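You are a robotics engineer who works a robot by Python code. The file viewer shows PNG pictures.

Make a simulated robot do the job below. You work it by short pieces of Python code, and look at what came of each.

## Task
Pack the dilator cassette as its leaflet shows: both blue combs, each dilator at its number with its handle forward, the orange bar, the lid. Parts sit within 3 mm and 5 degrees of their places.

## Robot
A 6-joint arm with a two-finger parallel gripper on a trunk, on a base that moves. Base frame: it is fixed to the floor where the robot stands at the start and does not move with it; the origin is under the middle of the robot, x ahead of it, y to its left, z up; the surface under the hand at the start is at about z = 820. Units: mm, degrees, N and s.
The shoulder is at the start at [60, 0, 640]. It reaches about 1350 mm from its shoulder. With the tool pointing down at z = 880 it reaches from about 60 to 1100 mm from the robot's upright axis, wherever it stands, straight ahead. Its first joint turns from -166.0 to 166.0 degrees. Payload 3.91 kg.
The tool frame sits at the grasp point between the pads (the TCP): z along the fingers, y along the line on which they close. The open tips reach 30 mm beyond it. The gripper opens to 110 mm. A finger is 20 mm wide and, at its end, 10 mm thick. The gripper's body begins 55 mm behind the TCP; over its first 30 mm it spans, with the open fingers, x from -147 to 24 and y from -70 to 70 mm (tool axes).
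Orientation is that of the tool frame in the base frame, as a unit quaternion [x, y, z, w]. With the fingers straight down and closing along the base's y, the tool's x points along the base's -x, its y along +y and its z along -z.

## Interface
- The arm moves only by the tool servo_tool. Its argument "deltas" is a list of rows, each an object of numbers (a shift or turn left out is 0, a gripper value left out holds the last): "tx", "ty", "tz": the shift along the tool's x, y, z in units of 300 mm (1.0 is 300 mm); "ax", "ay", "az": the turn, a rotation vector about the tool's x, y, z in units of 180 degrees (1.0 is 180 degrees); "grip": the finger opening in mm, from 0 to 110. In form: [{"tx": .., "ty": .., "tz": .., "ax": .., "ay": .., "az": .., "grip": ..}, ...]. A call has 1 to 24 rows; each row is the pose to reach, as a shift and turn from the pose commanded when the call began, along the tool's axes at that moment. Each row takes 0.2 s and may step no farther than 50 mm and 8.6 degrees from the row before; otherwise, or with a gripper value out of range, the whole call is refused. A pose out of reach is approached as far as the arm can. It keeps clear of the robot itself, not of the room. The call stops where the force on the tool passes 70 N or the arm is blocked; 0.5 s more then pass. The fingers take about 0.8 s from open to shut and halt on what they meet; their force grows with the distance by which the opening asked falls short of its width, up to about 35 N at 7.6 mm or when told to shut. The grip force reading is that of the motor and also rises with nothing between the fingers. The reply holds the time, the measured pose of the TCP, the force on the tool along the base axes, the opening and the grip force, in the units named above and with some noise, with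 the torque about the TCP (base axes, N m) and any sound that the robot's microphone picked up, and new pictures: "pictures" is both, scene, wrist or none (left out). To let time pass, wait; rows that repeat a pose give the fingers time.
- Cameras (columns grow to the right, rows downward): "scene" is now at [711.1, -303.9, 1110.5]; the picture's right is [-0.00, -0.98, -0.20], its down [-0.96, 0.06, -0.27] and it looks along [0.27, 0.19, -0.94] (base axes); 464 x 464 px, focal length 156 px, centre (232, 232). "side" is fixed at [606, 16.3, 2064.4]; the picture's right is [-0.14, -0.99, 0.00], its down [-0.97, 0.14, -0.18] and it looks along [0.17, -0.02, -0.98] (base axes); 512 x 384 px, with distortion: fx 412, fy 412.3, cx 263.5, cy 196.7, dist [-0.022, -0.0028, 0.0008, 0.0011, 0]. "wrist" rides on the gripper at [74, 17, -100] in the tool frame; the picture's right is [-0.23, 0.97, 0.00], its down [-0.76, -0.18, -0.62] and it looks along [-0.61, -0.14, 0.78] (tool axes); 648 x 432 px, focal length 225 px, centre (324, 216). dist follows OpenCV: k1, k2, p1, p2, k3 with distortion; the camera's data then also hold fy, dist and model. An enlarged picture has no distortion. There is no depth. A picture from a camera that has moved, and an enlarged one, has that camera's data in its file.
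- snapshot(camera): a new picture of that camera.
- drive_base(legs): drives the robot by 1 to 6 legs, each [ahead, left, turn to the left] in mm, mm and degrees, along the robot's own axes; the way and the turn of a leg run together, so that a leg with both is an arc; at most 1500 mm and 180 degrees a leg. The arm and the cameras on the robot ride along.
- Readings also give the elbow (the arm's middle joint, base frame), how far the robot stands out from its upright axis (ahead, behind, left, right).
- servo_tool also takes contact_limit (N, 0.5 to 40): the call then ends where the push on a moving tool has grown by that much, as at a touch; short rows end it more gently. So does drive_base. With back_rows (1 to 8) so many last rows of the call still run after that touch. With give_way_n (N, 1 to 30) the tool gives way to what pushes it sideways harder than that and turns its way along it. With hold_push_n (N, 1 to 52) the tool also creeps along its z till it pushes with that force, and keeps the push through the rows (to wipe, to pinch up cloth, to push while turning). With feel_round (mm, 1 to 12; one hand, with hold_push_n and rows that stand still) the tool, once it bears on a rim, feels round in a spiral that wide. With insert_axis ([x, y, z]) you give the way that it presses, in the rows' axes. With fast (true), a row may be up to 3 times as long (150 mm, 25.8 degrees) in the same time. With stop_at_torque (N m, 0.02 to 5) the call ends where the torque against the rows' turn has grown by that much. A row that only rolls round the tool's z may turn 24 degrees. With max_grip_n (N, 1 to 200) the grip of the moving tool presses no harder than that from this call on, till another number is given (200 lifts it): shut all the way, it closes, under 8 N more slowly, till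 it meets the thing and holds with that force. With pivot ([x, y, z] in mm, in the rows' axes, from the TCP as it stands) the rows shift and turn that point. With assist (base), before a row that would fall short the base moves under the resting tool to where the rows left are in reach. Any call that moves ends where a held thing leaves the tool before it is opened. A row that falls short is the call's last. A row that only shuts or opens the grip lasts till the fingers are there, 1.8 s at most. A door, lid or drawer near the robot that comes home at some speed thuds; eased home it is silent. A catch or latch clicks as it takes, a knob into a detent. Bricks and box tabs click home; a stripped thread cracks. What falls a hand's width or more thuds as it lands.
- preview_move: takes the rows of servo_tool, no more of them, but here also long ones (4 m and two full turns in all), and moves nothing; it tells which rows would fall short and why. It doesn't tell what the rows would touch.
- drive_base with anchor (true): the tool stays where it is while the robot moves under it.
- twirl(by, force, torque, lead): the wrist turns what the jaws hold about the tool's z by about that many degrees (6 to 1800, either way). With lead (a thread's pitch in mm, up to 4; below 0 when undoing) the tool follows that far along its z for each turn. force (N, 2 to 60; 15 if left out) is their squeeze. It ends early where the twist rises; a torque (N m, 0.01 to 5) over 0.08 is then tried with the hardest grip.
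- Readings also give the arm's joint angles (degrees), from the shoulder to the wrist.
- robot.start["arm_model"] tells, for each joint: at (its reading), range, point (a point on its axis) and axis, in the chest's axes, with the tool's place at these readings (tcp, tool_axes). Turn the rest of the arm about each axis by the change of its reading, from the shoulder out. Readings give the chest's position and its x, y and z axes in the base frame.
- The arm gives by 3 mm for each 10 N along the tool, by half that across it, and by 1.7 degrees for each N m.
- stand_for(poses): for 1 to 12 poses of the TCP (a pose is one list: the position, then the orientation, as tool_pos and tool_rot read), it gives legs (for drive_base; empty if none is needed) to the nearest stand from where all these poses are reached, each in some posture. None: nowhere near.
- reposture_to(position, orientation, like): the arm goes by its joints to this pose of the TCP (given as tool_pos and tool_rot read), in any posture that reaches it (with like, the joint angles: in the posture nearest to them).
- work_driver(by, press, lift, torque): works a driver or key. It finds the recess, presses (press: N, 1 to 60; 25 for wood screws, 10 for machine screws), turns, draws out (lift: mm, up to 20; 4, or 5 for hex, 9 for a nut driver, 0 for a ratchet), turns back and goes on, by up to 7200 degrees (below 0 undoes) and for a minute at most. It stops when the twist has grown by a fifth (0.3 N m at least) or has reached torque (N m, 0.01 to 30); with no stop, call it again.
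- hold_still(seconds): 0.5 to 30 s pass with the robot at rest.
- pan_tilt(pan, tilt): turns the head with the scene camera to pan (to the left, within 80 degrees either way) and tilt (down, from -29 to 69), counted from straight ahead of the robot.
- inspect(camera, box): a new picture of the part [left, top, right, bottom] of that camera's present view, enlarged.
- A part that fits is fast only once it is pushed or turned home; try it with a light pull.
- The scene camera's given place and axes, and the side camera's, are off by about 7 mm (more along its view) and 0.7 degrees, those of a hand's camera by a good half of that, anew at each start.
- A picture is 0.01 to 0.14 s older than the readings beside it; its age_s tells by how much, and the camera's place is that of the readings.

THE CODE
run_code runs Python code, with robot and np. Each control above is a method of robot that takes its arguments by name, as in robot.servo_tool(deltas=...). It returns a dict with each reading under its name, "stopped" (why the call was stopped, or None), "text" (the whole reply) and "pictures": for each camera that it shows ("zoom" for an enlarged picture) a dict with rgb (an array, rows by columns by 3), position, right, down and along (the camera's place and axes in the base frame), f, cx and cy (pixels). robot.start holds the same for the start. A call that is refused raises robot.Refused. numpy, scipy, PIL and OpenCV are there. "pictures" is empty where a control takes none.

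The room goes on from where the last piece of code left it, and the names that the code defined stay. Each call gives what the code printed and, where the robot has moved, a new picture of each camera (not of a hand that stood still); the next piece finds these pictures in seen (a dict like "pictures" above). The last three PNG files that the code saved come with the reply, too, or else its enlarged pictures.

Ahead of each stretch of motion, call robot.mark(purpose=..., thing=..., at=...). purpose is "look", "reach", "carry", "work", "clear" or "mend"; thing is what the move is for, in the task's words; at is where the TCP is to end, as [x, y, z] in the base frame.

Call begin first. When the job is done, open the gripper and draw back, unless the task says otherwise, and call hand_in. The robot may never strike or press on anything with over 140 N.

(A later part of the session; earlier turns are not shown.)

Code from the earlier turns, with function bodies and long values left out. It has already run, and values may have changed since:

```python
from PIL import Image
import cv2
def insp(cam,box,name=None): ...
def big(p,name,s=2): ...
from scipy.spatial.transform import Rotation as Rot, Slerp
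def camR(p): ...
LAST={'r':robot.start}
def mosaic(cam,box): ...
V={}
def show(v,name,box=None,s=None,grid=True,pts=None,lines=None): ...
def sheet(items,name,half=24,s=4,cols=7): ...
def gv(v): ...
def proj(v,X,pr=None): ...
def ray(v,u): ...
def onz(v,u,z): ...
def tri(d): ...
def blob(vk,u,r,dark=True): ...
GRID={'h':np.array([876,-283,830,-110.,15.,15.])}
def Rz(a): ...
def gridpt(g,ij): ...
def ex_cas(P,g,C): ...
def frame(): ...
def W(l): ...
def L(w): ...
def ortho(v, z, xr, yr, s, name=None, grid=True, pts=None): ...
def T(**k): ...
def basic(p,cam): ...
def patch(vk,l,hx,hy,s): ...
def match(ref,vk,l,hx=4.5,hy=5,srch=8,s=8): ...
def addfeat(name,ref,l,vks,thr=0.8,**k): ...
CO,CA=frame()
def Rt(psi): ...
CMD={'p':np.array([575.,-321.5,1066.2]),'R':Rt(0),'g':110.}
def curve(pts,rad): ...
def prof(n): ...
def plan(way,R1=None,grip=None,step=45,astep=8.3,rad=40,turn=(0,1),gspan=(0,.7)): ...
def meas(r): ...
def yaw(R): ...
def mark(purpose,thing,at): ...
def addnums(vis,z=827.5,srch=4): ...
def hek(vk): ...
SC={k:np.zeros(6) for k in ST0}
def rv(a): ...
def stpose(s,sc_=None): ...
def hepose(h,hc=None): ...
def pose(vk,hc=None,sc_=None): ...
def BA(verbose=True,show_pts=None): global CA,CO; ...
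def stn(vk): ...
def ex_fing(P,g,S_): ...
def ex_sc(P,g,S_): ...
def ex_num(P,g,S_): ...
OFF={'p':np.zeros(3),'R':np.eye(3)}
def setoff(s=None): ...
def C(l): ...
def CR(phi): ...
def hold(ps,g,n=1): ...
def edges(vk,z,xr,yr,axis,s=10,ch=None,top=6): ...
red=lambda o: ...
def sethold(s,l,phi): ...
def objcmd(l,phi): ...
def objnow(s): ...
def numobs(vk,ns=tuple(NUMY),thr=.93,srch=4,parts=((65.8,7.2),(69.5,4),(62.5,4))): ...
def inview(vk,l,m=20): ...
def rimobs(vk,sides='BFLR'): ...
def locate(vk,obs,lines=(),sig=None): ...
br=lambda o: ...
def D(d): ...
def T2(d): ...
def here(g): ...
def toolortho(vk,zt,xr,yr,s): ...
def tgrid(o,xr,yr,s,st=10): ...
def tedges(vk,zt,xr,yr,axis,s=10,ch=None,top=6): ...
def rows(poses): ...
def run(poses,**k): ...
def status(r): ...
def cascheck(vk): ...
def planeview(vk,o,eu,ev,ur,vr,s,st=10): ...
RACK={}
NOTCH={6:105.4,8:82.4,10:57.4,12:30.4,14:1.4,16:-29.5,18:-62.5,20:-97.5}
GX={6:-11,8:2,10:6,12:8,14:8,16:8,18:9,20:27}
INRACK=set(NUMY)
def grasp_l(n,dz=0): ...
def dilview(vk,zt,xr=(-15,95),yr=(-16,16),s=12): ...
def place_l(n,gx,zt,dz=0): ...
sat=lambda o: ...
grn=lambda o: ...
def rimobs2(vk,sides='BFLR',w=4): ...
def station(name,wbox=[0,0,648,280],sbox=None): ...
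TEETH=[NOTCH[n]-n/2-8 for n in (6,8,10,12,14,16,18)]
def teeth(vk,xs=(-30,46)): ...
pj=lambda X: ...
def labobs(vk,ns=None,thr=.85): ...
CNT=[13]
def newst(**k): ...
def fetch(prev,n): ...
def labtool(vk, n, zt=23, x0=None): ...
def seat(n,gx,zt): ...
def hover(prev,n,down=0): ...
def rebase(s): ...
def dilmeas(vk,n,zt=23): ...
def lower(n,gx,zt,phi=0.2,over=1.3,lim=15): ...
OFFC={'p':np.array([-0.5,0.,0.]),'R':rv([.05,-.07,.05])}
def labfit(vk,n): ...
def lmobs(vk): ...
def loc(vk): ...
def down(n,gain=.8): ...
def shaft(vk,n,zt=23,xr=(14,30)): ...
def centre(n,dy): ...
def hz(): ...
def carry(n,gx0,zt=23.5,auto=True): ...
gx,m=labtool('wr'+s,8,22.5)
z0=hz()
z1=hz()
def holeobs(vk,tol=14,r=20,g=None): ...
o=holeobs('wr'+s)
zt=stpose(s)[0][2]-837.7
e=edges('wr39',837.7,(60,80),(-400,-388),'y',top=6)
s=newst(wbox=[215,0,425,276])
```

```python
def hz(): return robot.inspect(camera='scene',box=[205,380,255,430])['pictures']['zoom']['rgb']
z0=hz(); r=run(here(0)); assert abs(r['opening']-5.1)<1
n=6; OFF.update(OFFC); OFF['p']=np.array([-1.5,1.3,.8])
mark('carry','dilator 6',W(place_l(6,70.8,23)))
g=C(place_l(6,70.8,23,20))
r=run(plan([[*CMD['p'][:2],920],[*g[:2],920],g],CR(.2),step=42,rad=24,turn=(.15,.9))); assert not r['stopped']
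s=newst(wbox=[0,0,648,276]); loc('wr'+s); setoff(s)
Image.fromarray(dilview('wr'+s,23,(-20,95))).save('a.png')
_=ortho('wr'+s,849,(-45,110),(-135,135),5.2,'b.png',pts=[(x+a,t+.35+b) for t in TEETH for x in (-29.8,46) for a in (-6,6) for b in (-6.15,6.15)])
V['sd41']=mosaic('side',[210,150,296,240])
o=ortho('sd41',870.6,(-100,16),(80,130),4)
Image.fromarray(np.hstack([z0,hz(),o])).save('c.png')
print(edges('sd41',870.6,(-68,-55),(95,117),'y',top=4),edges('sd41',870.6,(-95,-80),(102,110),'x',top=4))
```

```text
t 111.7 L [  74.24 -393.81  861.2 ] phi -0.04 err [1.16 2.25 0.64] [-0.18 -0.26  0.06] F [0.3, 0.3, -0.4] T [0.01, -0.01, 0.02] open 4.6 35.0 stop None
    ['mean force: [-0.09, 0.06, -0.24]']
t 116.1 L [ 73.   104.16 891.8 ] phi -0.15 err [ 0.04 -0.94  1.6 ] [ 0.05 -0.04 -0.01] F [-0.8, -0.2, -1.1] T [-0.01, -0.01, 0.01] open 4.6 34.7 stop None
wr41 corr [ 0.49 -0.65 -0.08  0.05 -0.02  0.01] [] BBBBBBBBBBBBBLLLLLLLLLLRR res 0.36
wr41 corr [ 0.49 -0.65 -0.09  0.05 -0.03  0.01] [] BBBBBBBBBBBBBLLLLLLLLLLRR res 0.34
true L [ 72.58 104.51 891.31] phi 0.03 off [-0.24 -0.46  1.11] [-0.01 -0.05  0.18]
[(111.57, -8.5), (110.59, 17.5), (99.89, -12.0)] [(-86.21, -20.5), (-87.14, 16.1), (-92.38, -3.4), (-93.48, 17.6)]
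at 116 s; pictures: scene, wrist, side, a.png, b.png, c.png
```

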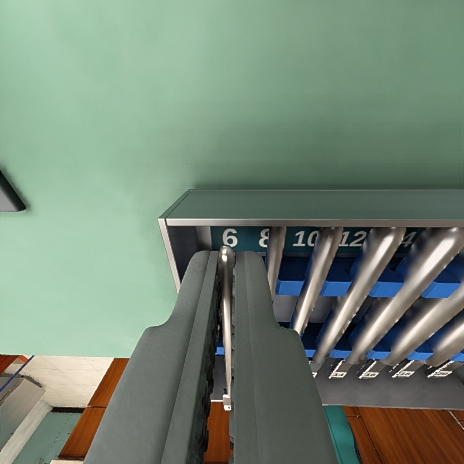

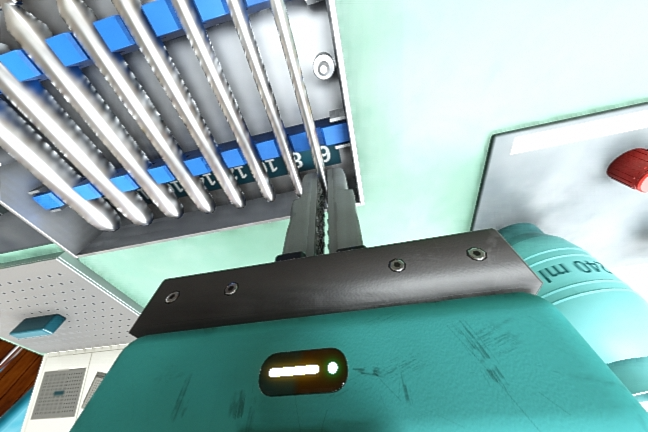

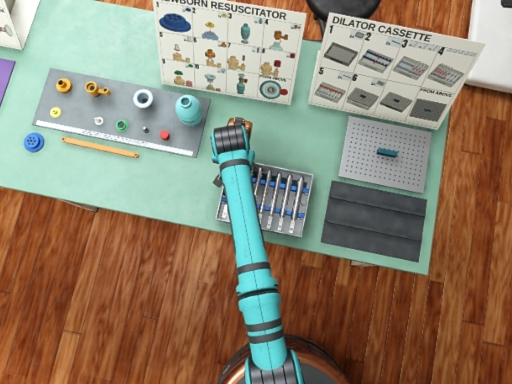

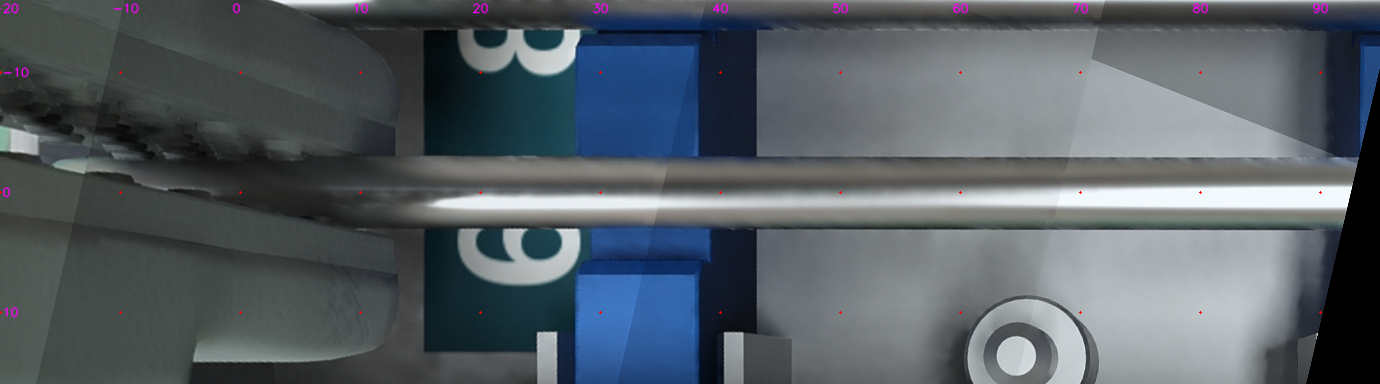

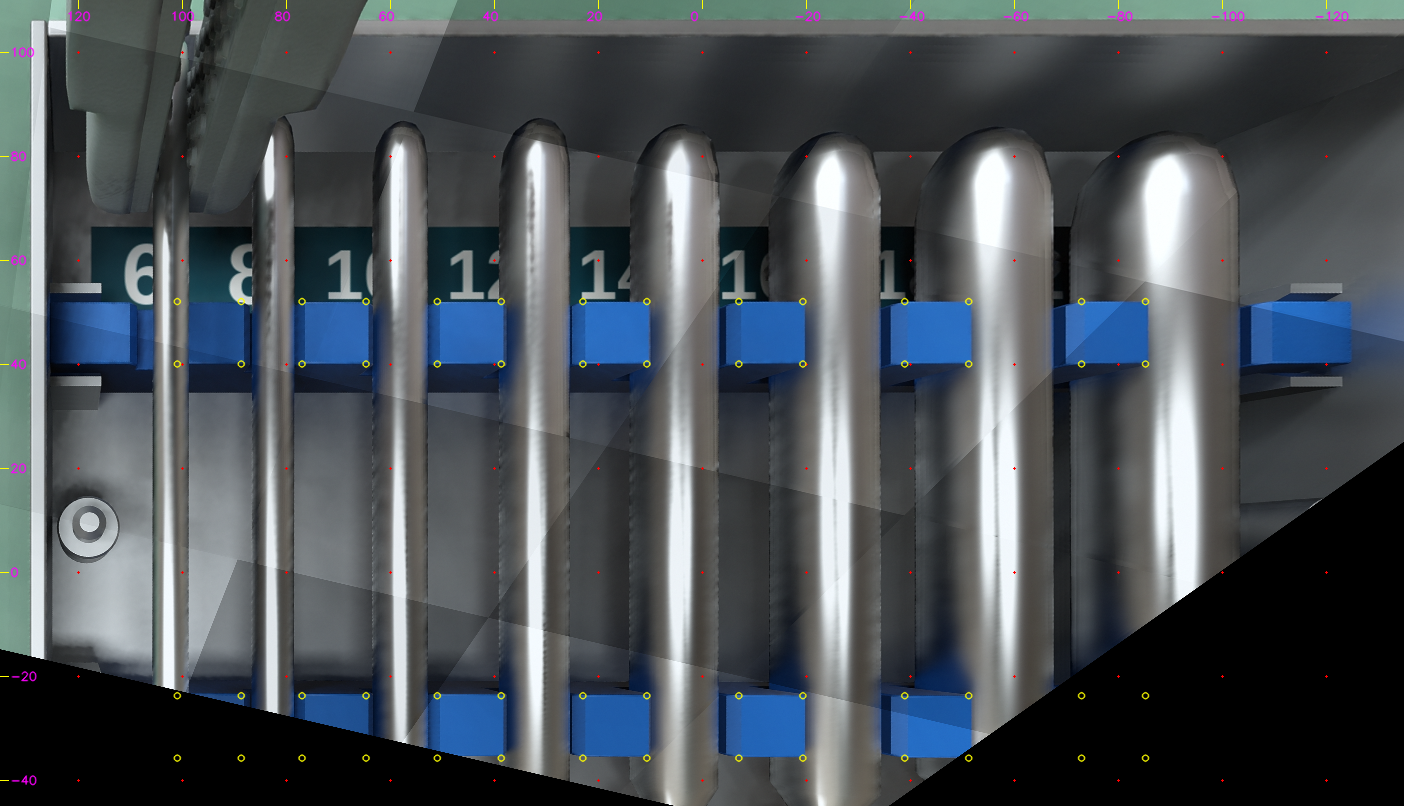

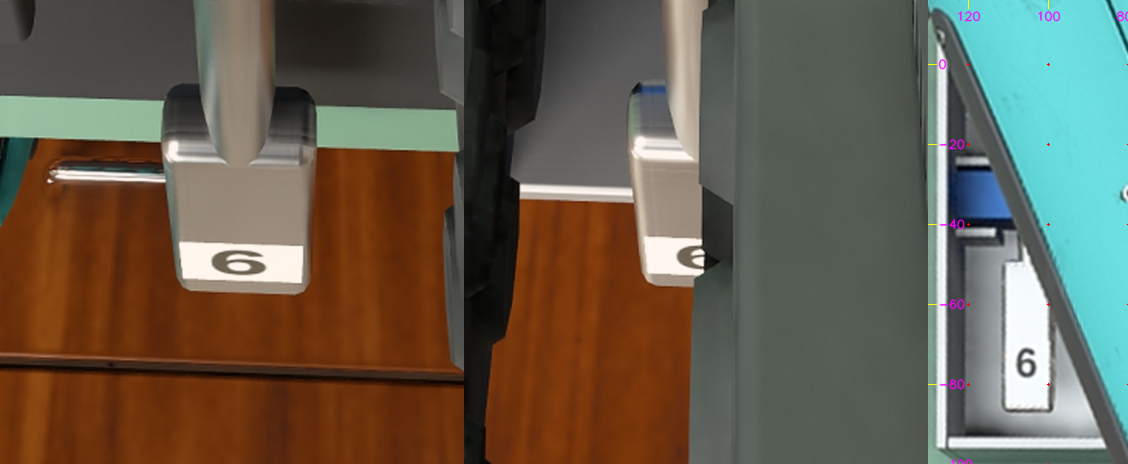

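```python
lower(6,70.9,23,phi=.12,over=.8); seat(6,70.9,23)
V['sd42']=mosaic('side',[55,115,150,179])
for z in (830.8,):
    o=np.hstack([ortho('sd42',z,(35,85),yr,12) for yr in ((632,682),(400,450))]); Image.fromarray(o).save('a.png')
_=ortho('sd0',825,(-130,280),(190,740),2.4,'b.png')
```

```text
t 117.5 L [ 69.77 105.77 871.4 ] phi -0.15 err [-1.29 -0.07  2.31] [ 0.36  0.12 -0.09] F [-2.1, 1.2, 3.1] T [0.06, 0.13, 0.03] open 4.6 35.0 stop None
wr42 corr [-0.86 -0.05 -0.14  0.02 -0.01  0.04] [] BBBBBBBBBLLLLLLLLLLR res 0.44
wr42 corr [-0.86 -0.05 -0.14  0.02 -0.01  0.04] [] BBBBBBBBBLLLLLLLLLLR res 0.46
seat error [-1.36 -0.32 -0.34] phi 0.03
at 117 s; pictures: scene, wrist, side, c.png, a.png, b.png
```

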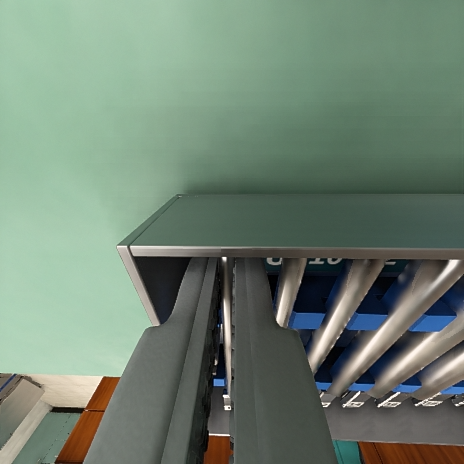

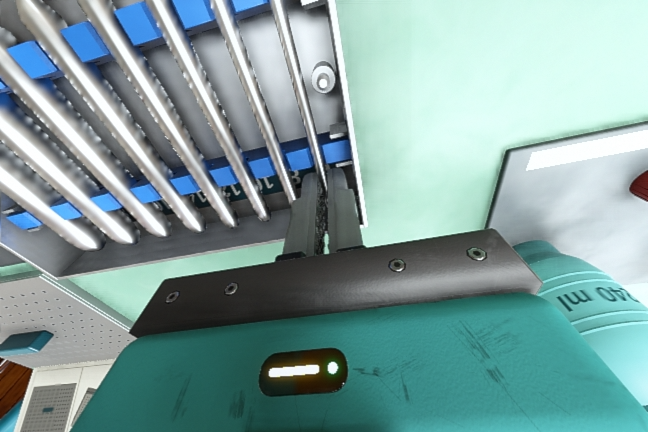

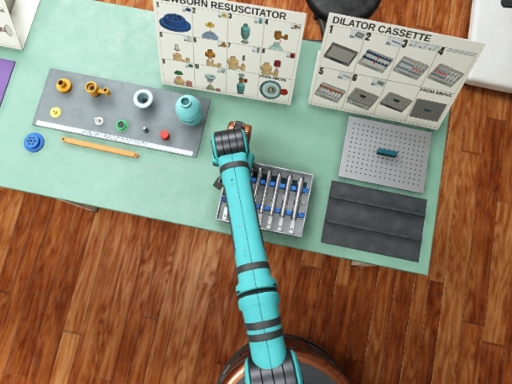

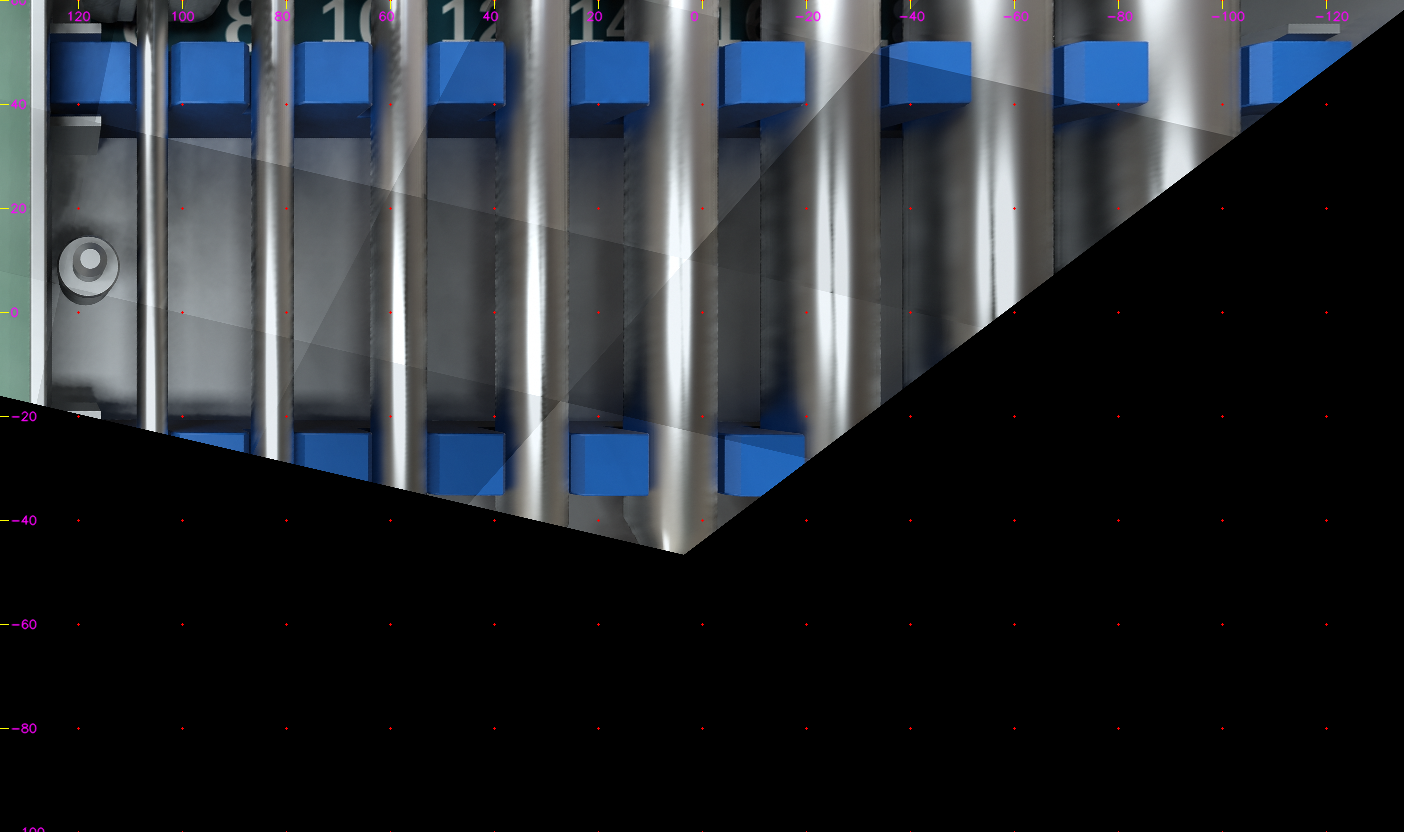

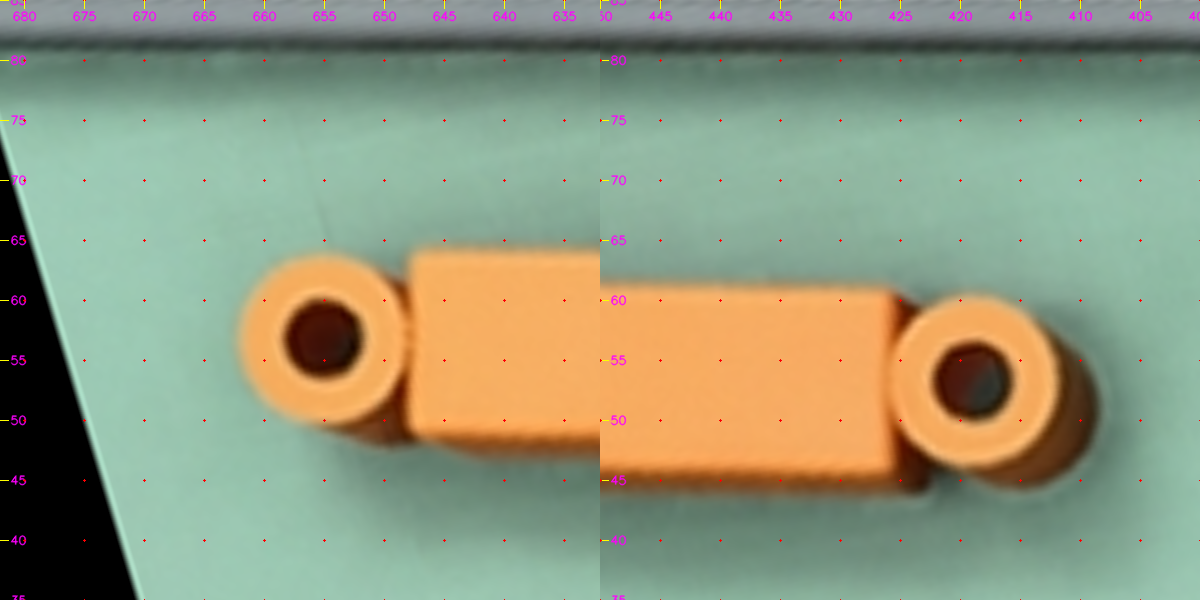

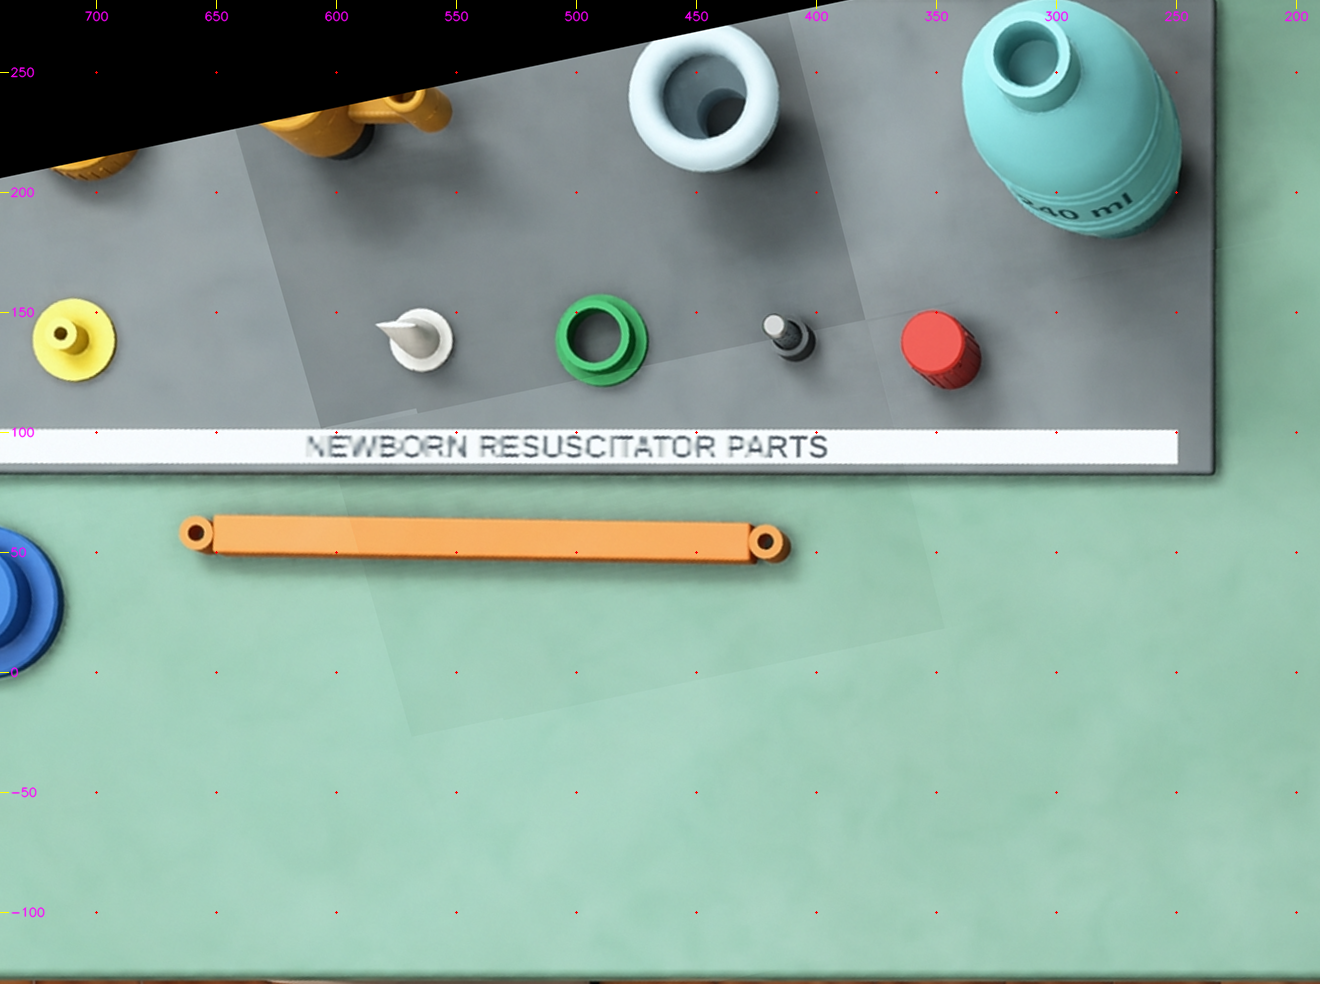

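```python
def P7(l,phi,sh=(0,0,0)): return [float(x) for x in np.r_[W(l)-sh,Rot.from_matrix(Rt(CA+phi)).as_quat()]]
print(robot.stand_for(poses=[P7([55,537,852],-90.9),P7([55,537,920],-90.9),P7([8,0,885],-90),P7([214,-340,868],-90),P7([214,-340,950],-90)])['text'])
print(robot.stand_for(poses=[P7(l,-90,(100,130,0)) for l in ([55,537,852],[55,537,920],[8,0,885],[214,-340,868],[214,-340,950])])['text'])
print(L([0,0,0]),L([100,130,0]))
big(robot.snapshot(camera='side')['pictures']['side'],'a.png')
```

```text
legs: [[300.0, 75.0, 0.0]]
legs: [[225.0, 0.0, 0.0]]
[-773.36 -244.12    0.  ] [-722.6   -88.15    0.  ]
at 117 s; pictures: scene, wrist, side, a.png
```

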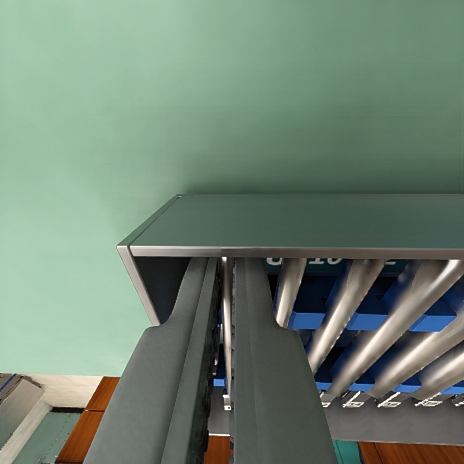

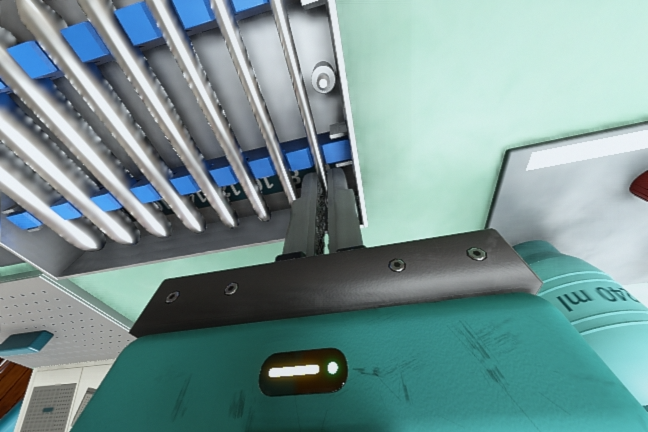

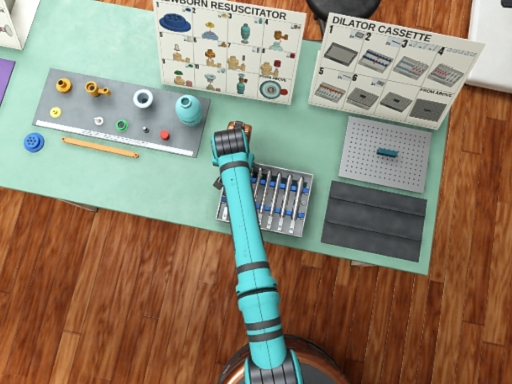

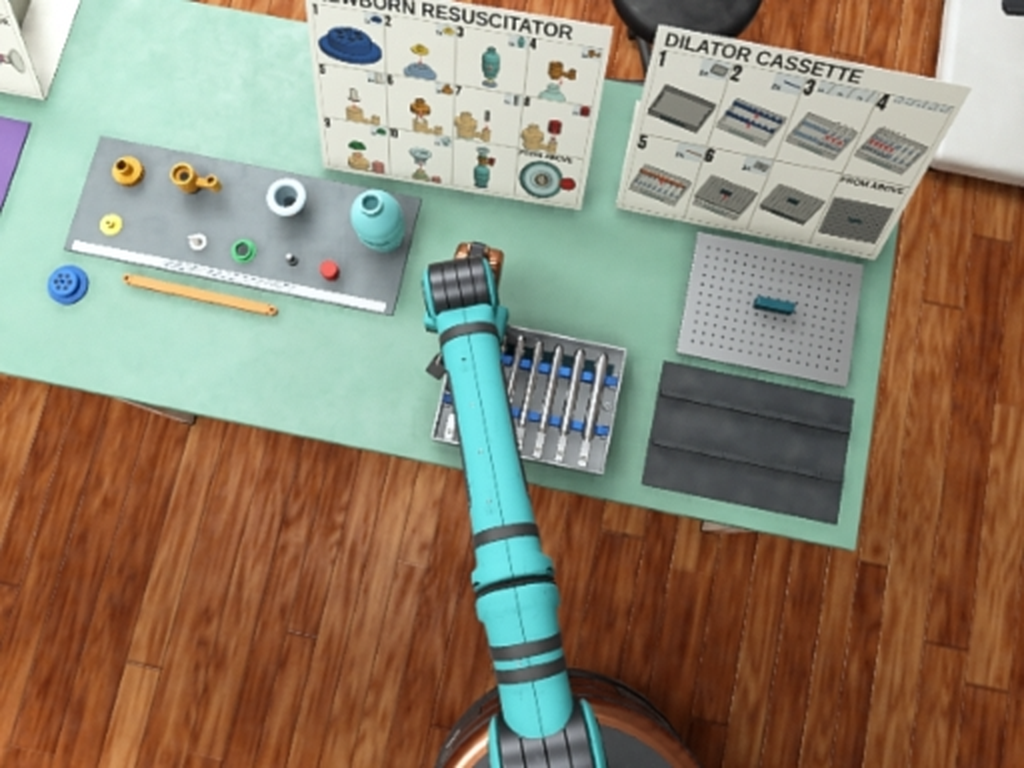

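```python
INRACK.clear()
mark('clear','dilator 6',CMD['p']+[0,0,55])
r=run(here(10.2))
mark('reach','orange bar',W([55,537,853]))
g=C([55,537,925])-[130,170,0]
r=run(plan([[*CMD['p'][:2],925],g],CR(-90.8),grip=27,gspan=(.4,1),step=40,rad=22,turn=(.15,1))); assert not r['stopped']
p_before,R_before=meas(r)
r=robot.drive_base(legs=[[130,170,0]]); LAST['r']=r; print(r['text'])
p,R=meas(r); CMD['p']=CMD['p']+p-p_before; CMD['R']=Rz(yaw(R)-yaw(R_before))@CMD['R']; status(r)
V['sd43']=mosaic('side',[210,150,320,240]); _=ortho('sd43',847,(-100,100),(-135,135),5,'b.png'); cascheck('sd43')
for n in NOTCH:
    e=edges('sd43',851-n/2,(82,92),(NOTCH[n]-.6,NOTCH[n]+1.4),'x',top=2); print(n,'tip',e); labfit('sd43',n)
```

```text
t 119.2 L [ 69.32 106.14 871.5 ] phi -0.15 err [-1.59  0.43  2.41] [ 0.27  0.25 -0.09] F [0.4, 0.2, 0.4] T [0.01, -0.02, -0.01] open 10.6 0.0 stop None
    ['mean force: [0.07, -0.15, 0.44]']
t 122.9 L [-14.24 334.97 925.1 ] phi -90.98 err [-3.06  2.31  1.21] [-0.14 -0.27  0.  ] F [0.4, 0.1, -0.1] T [-0.01, -0.02, -0.02] open 27.0 0.1 stop None
time: 124.6
tool_pos: [1038.1, 457.8, 926.7]
tool_rot: [0.822, 0.569, 0.002, 0.003]
wrist_force: [0.2, 0.1, -0.5]
torque: [-0.02, 0.0, 0.02]
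opening: 27.0
grasp_force: 0.2
joint angles: [-18.9, 30.5, 0.0, 63.3, -0.2, 85.7, 129.5]
elbow: [511.9, 280.7, 1126.0]
robot x, y, heading: [134.4, 170.0, -0.1]
stands out: [974.0, 304.0, 379.0, 305.0]
chest position: [192.1, 171.1, 639.4]
chest axes: [[1.0, -0.0018, -0.005], [0.0018, 1.0, -0.0013], [0.005, 0.0013, 1.0]]
head pan, tilt: [1.2, 29.8]
t 124.6 L [ 51.8  534.56 926.7 ] phi -91.07 err [-3.06  2.31  1.21] [-0.17 -0.43  0.  ] F [0.2, 0.1, -0.5] T [-0.02, 0.0, 0.02] open 27.0 0.2 stop None
nums []
rim [('B', -100, -0.15), ('B', -80, -0.06), ('B', -60, -0.08), ('B', -40, -0.01), ('B', -20, 0.01), ('B', 0, 0.02), ('B', 20, 0.07), ('B', 40, 0.06), ('B', 60, 0.07), ('B', 80, 0.11), ('B', 100, 0.11), ('F', -80, -0.12), ('F', -40, -0.01), ('F', -20, -0.03), ('F', 0, 0.0), ('F', 20, 0.05), ('F', 40, 0.05), ('F', 60, 0.08), ('F', 80, 0.13), ('F', 100, 0.19), ('L', -80, 0.43), ('L', -60, 0.41), ('L', -40, 0.33), ('L', -20, 0.3), ('L', 0, 0.23), ('L', 20, 0.23), ('L', 40, 0.12), ('L', 60, 0.12), ('L', 80, 0.09), ('R', -80, 0.21), ('R', -60, 0.21), ('R', -40, 0.23), ('R', -20, 0.16), ('R', 0, 0.16), ('R', 20, 0.07), ('R', 40, 0.08), ('R', 60, -0.01), ('R', 80, 0.01)]
6 tip [(85.85, -12.8), (84.76, 13.9)]
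sd43 6 cc 0.984 dx,dy [-1.8  -0.07] sx 1.002 sy 0.977 tan 0.11 roll -13.6
8 tip [(88.89, -8.5), (87.37, 8.6)]
sd43 8 cc 0.973 dx,dy [ 1.18 -0.46] sx 0.998 sy 0.996 tan 0.09 roll -1.1
10 tip [(87.66, -13.5), (85.4, 11.1)]
sd43 10 cc 0.978 dx,dy [ 0.1  -1.61] sx 1.008 sy 0.999 tan 0.07 roll -6.8
12 tip [(88.81, -6.7), (85.87, 11.7)]
sd43 12 cc 0.972 dx,dy [ 0.8  -0.39] sx 0.999 sy 1.005 tan 0.05 roll 7.8
14 tip [(89.04, 8.1), (88.06, -14.5)]
sd43 14 cc 0.969 dx,dy [0.2  0.15] sx 1.005 sy 1.003 tan 0.02 roll -5.6
16 tip [(87.08, -12.4), (84.4, 7.2)]
sd43 16 cc 0.983 dx,dy [-1.06  0.29] sx 1.002 sy 1.003 tan -0.00 roll -29.3
18 tip [(88.57, -10.9), (85.43, 5.0)]
sd43 18 cc 0.978 dx,dy [ 0.51 -0.12] sx 1.005 sy 0.993 tan -0.03 roll 23.1
20 tip [(88.31, -13.4), (84.7, 6.0)]
sd43 20 cc 0.975 dx,dy [-0.01 -0.58] sx 1.002 sy 0.989 tan -0.06 roll 12.9
at 125 s; pictures: scene, wrist, side, b.png
```

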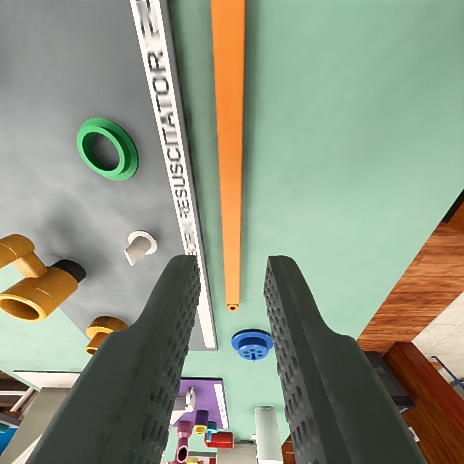

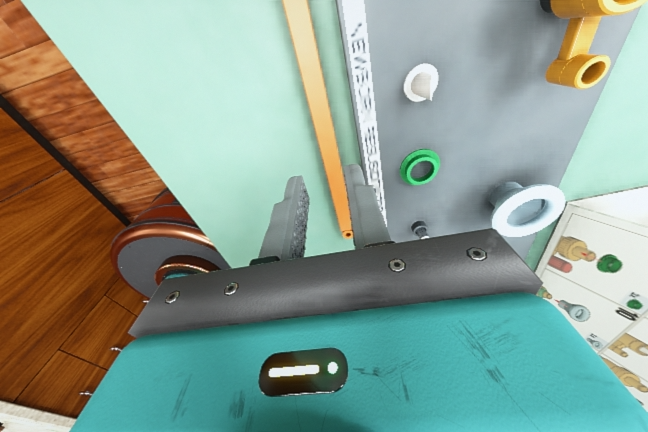

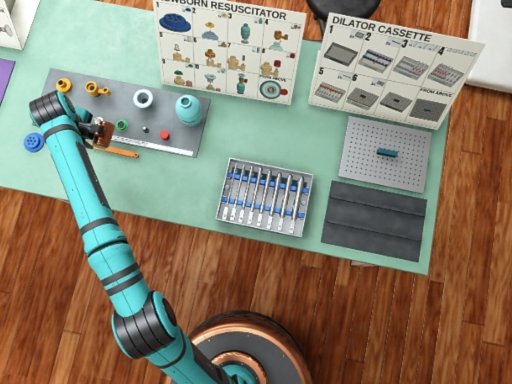

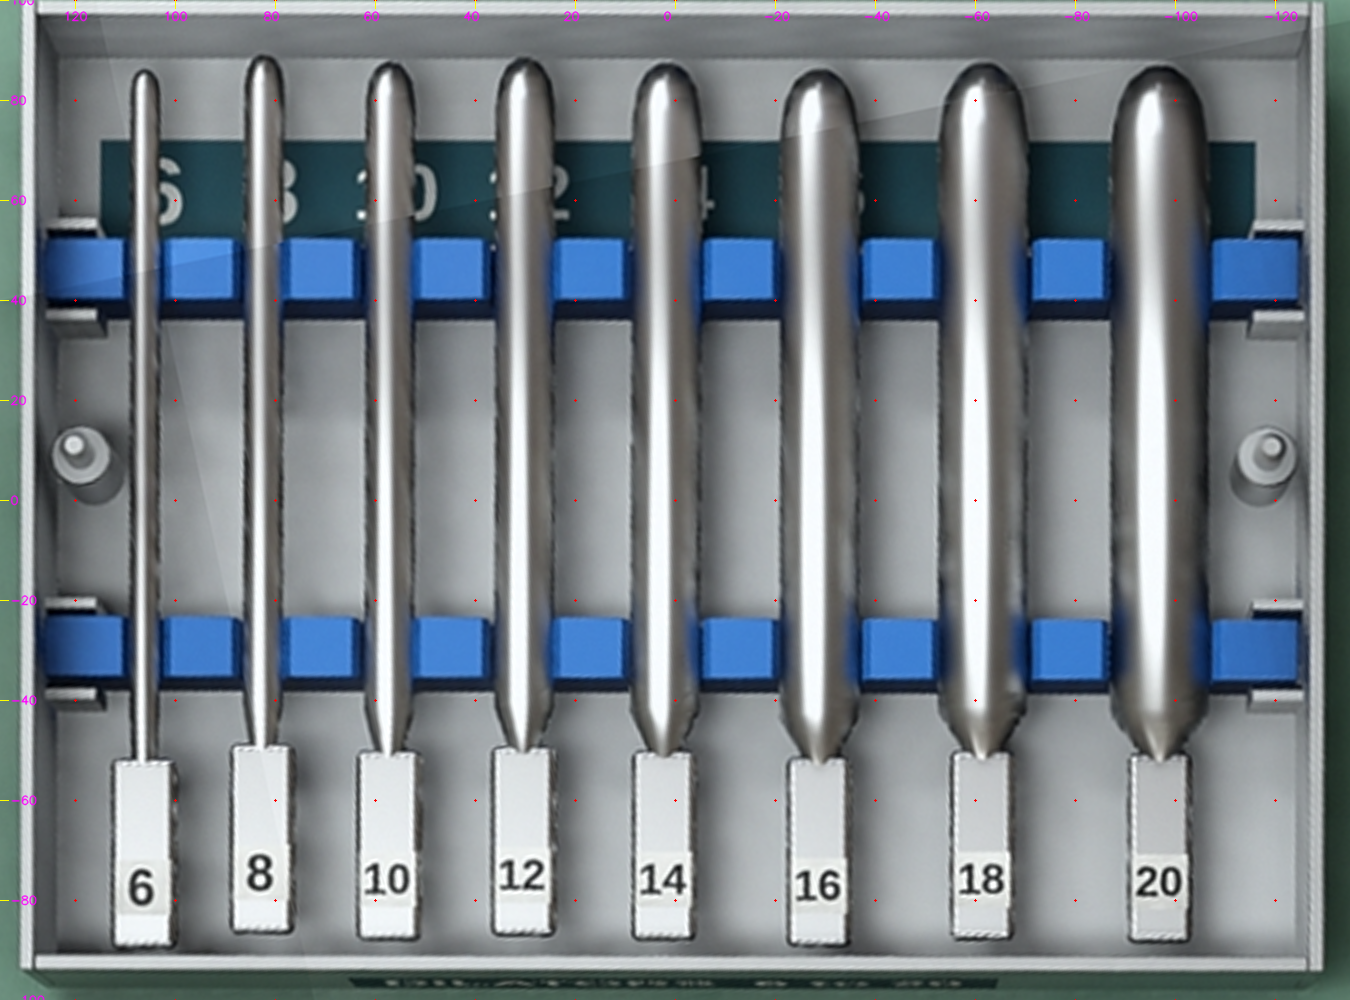

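```python
acc=[]
for i,(dx,dy) in enumerate([(0,0),(1,0),(0,1),(2,1),(3,3),(1,2)]):
    V['sdz']=basic(insp('side',[216+dx,186+dy,262+dx+i,221+dy+i]),'side'); acc.append(ortho('sdz',850,(-92,-42),(20,118),14,grid=False).astype(float))
o=np.mean(acc,0); Image.fromarray(o.astype(np.uint8)).save('a.png')
s=newst(wbox=[215,0,460,276],sbox=[195,270,273,348])
o=np.hstack([ortho('wr'+s,830.8,(35,75),(590,630),9),ortho('wr'+s,830.8,(35,75),(400,440),9),ortho('sc'+s,830.8,(35,75),(635,675),9)]); Image.fromarray(o).save('b.png'); setoff(s)
```

```text
true L [ 53.6  533.73 926.65] phi -90.98 off [-1.65  0.92  1.16] [-0.09 -0.24  0.09]
at 125 s; pictures: a.png, b.png
```

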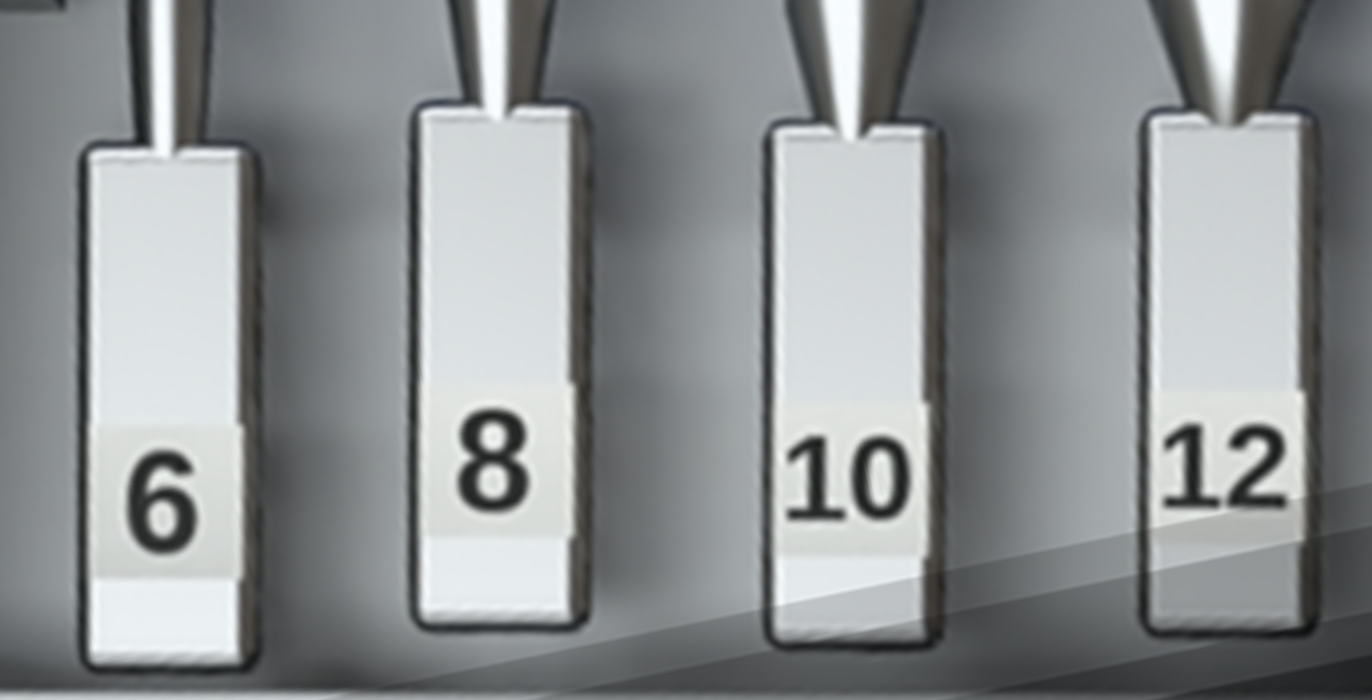

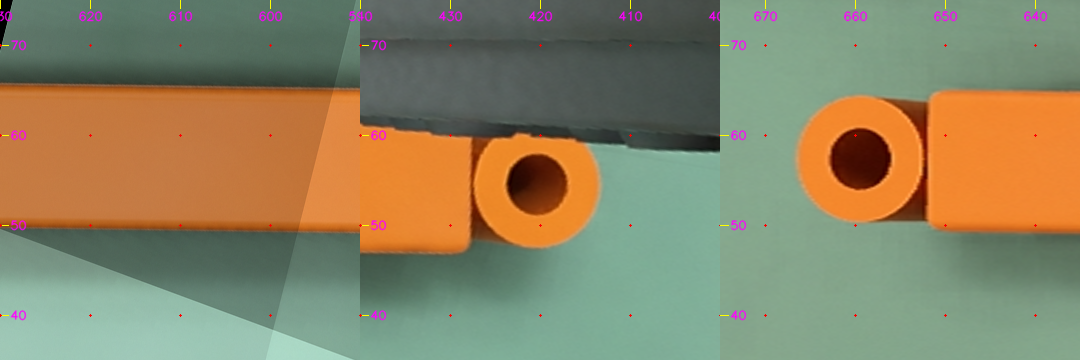

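```python
SC[s][:3]+=D([-1.3,-2.0,-.5]); setoff(s)
g=C([55,537,852.8])
r=run(plan([g+[0,0,40],g],CR(-90.72),step=25,rad=20,turn=(0,.5)))
assert not r['stopped'] and abs(r['wrist_force'][2])<3
r=run(here(0))
s=newst(wbox=[215,0,460,210])
V['sd44']=mosaic('side',[55,115,150,179])
o=np.hstack([ortho('sd44',830.8,(35,85),yr,12) for yr in ((632,682),(400,450))]); Image.fromarray(o).save('a.png')
Image.fromarray(dilview('wr'+s,22)).save('b.png')
```

```text
true L [ 52.3  531.73 926.15] phi -90.98 off [-3.54 -0.53  0.66] [-0.09 -0.24  0.09]
t 126.6 L [ 57.36 541.63 851.4 ] phi -91.07 err [ 0.23  3.04 -0.74] [-0.21 -0.46 -0.26] F [-0.6, -0.1, -0.2] T [-0.01, -0.01, 0.01] open 27.0 0.1 stop None
t 127.4 L [ 56.22 540.06 851.5 ] phi -90.57 err [-1.37  1.94 -0.64] [-0.34 -0.28  0.24] F [0.0, -0.8, -0.1] T [0.02, -0.03, -0.01] open 15.0 34.7 stop None
    ['mean force: [-0.14, 0.2, -0.14]']
at 127 s; pictures: scene, wrist, side, a.png, b.png
```

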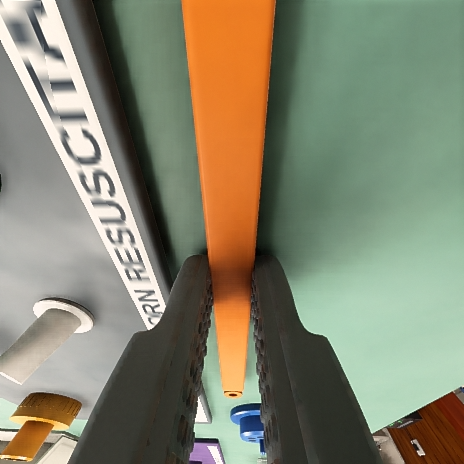

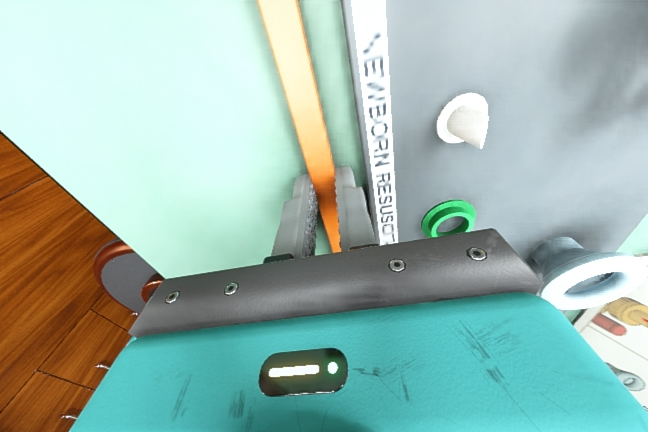

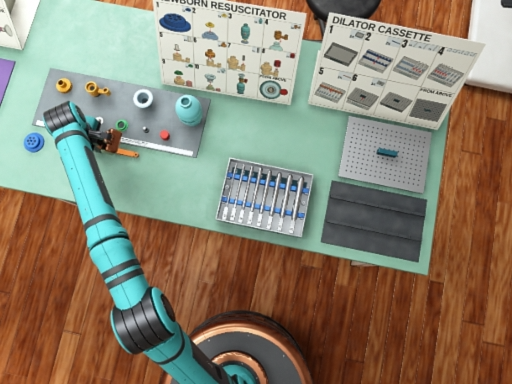

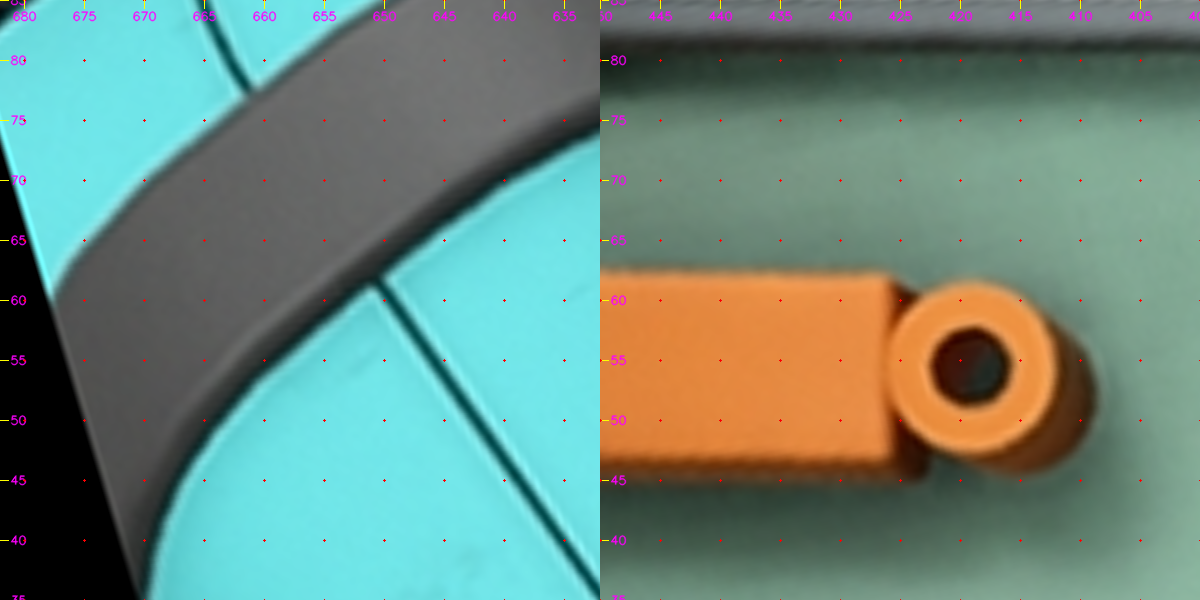

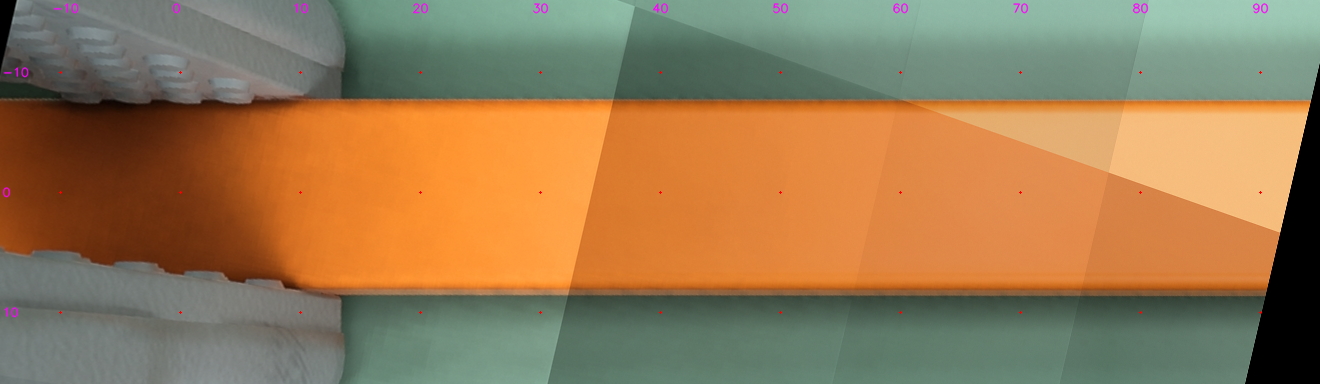

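```python
setoff(s); Rgr=stpose(s)[1]; print('grasp tilt',Rz(CA).T@np.degrees(Rot.from_matrix(Rgr@Rt(yaw(Rgr)).T).as_rotvec()))
OFF['p']=np.array([-1.5,1.,0.5])
mark('carry','orange bar',W([7.8,1,883]))
g=C([7.8,1,901])
r=run(plan([[*CMD['p'][:2],926],[*g[:2],926],g],CR(-90.0),step=42,rad=24,turn=(.15,.9))); assert not r['stopped']
s=newst(wbox=[0,0,648,276],sbox=[300,200,464,380]); loc('wr'+s); setoff(s)
def eyes(vk,z):
    out=[]
    for y in (118,-118):
        o=ortho(vk,z,(-4,20),(y-12,y+12),10,grid=False).astype(float); m=cv2.GaussianBlur(o[...,0]-o[...,2],(0,0),1.5)
        yy,xx=np.mgrid[-65:66,-65:66]/10; rr=np.hypot(xx,yy); t=np.clip((rr-3.3)/.4,0,1).astype(np.float32); mask=(rr<6.4).astype(np.float32)
        m=cv2.GaussianBlur(o[...,0]*np.clip((o[...,0]-o[...,2])/70,0,1),(0,0),1.5).astype(np.float32)
        mm=cv2.matchTemplate(m,((t-(t*mask).sum()/mask.sum())*mask).astype(np.float32),cv2.TM_CCORR); _,mx,_,(j,i)=cv2.minMaxLoc(mm)
        out.append([20-(i+65.5)/10,y+12-(j+65.5)/10])
    return np.array(out)
def pins(vk):
    out=[]
    for y in (118,-118):
        o=ortho(vk,862.56,(5,11),(y-3,y+3),20,grid=False).astype(np.float32).mean(2)
        yy,xx=np.mgrid[-45:46,-45:46]/20; rr=np.hypot(xx,yy); t=(rr<1.6)*1./(rr<1.6).sum()-((rr>=1.6)&(rr<2.25))*1./((rr>=1.6)&(rr<2.25)).sum()
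        _,_,_,(j,i)=cv2.minMaxLoc(cv2.matchTemplate(o,t.astype(np.float32),cv2.TM_CCORR)); out.append([11-(i+45.5)/20,y+3-(j+45.5)/20])
    return np.array(out)
PIN=pins('sd43'); print('pins',PIN)
V['sd45']=mosaic('side',[210,160,320,224]); zb=stpose(s)[0][2]-21; E=eyes('sd45',zb); print(zb,'eyes',E,E-PIN)
o=np.hstack([ortho('sd45',zb,(-15,30),yr,14,pts=np.r_[E,PIN]) for yr in ((90,135),(-135,-90))]); Image.fromarray(o).save('a.png')
_=ortho('wr'+s,850,(-100,100),(-135,135),5.2,'b.png')
for n in NOTCH: labfit('wr'+s,n)
```

```text
true L [ 55.61 538.53 852.15] phi -90.64 off [-2.46  0.71  0.01] [-0.22 -0.26  0.17]
grasp tilt [-0.11 -0.06  0.  ]
t 132.1 L [  7.73   1.94 900.5 ] phi -90.09 err [-1.25  1.91 -0.  ] [-0.06 -0.29  0.08] F [0.0, 0.0, -0.8] T [-0.02, 0.01, 0.02] open 15.0 35.3 stop None
wr45 corr [ 0.15  0.2  -0.92 -0.03  0.02  0.11] ['L16', 'L18'] BBBBBBBBBB res 1.01
wr45 corr [ 0.14  0.2  -0.92 -0.03  0.02  0.11] ['L16', 'L18'] BBBBBBBBBB res 1.04
true L [  7.83   1.71 899.83] phi -89.94 off [-1.23  1.65 -0.67] [-0.16 -0.25  0.23]
pins [[   8.12  118.42]
 [   7.83 -118.42]]
878.8297647976221 eyes [[   7.95  118.75]
 [   7.35 -117.85]] [[-0.18  0.33]
 [-0.48  0.58]]
wr45 6 cc 0.995 dx,dy [-2.25 -0.22] sx 1.011 sy 0.993 tan 0.18 roll -5.3
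wr45 8 cc 0.981 dx,dy [ 0.78 -0.64] sx 1.004 sy 1.000 tan 0.03 roll -8.1
wr45 10 cc 0.994 dx,dy [-0.25 -1.86] sx 1.002 sy 1.002 tan -0.13 roll -0.0
wr45 12 cc 0.991 dx,dy [ 0.51 -0.7 ] sx 0.998 sy 1.001 tan -0.30 roll -0.7
wr45 14 cc 0.996 dx,dy [-0.05 -0.21] sx 1.008 sy 1.001 tan -0.48 roll 0.8
wr45 16 cc 0.996 dx,dy [-1.26 -0.13] sx 0.998 sy 1.000 tan -0.67 roll -0.2
wr45 18 cc 0.997 dx,dy [ 0.35 -0.58] sx 1.003 sy 1.000 tan -0.87 roll 0.2
at 132 s; pictures: scene, wrist, side, a.png, b.png
```

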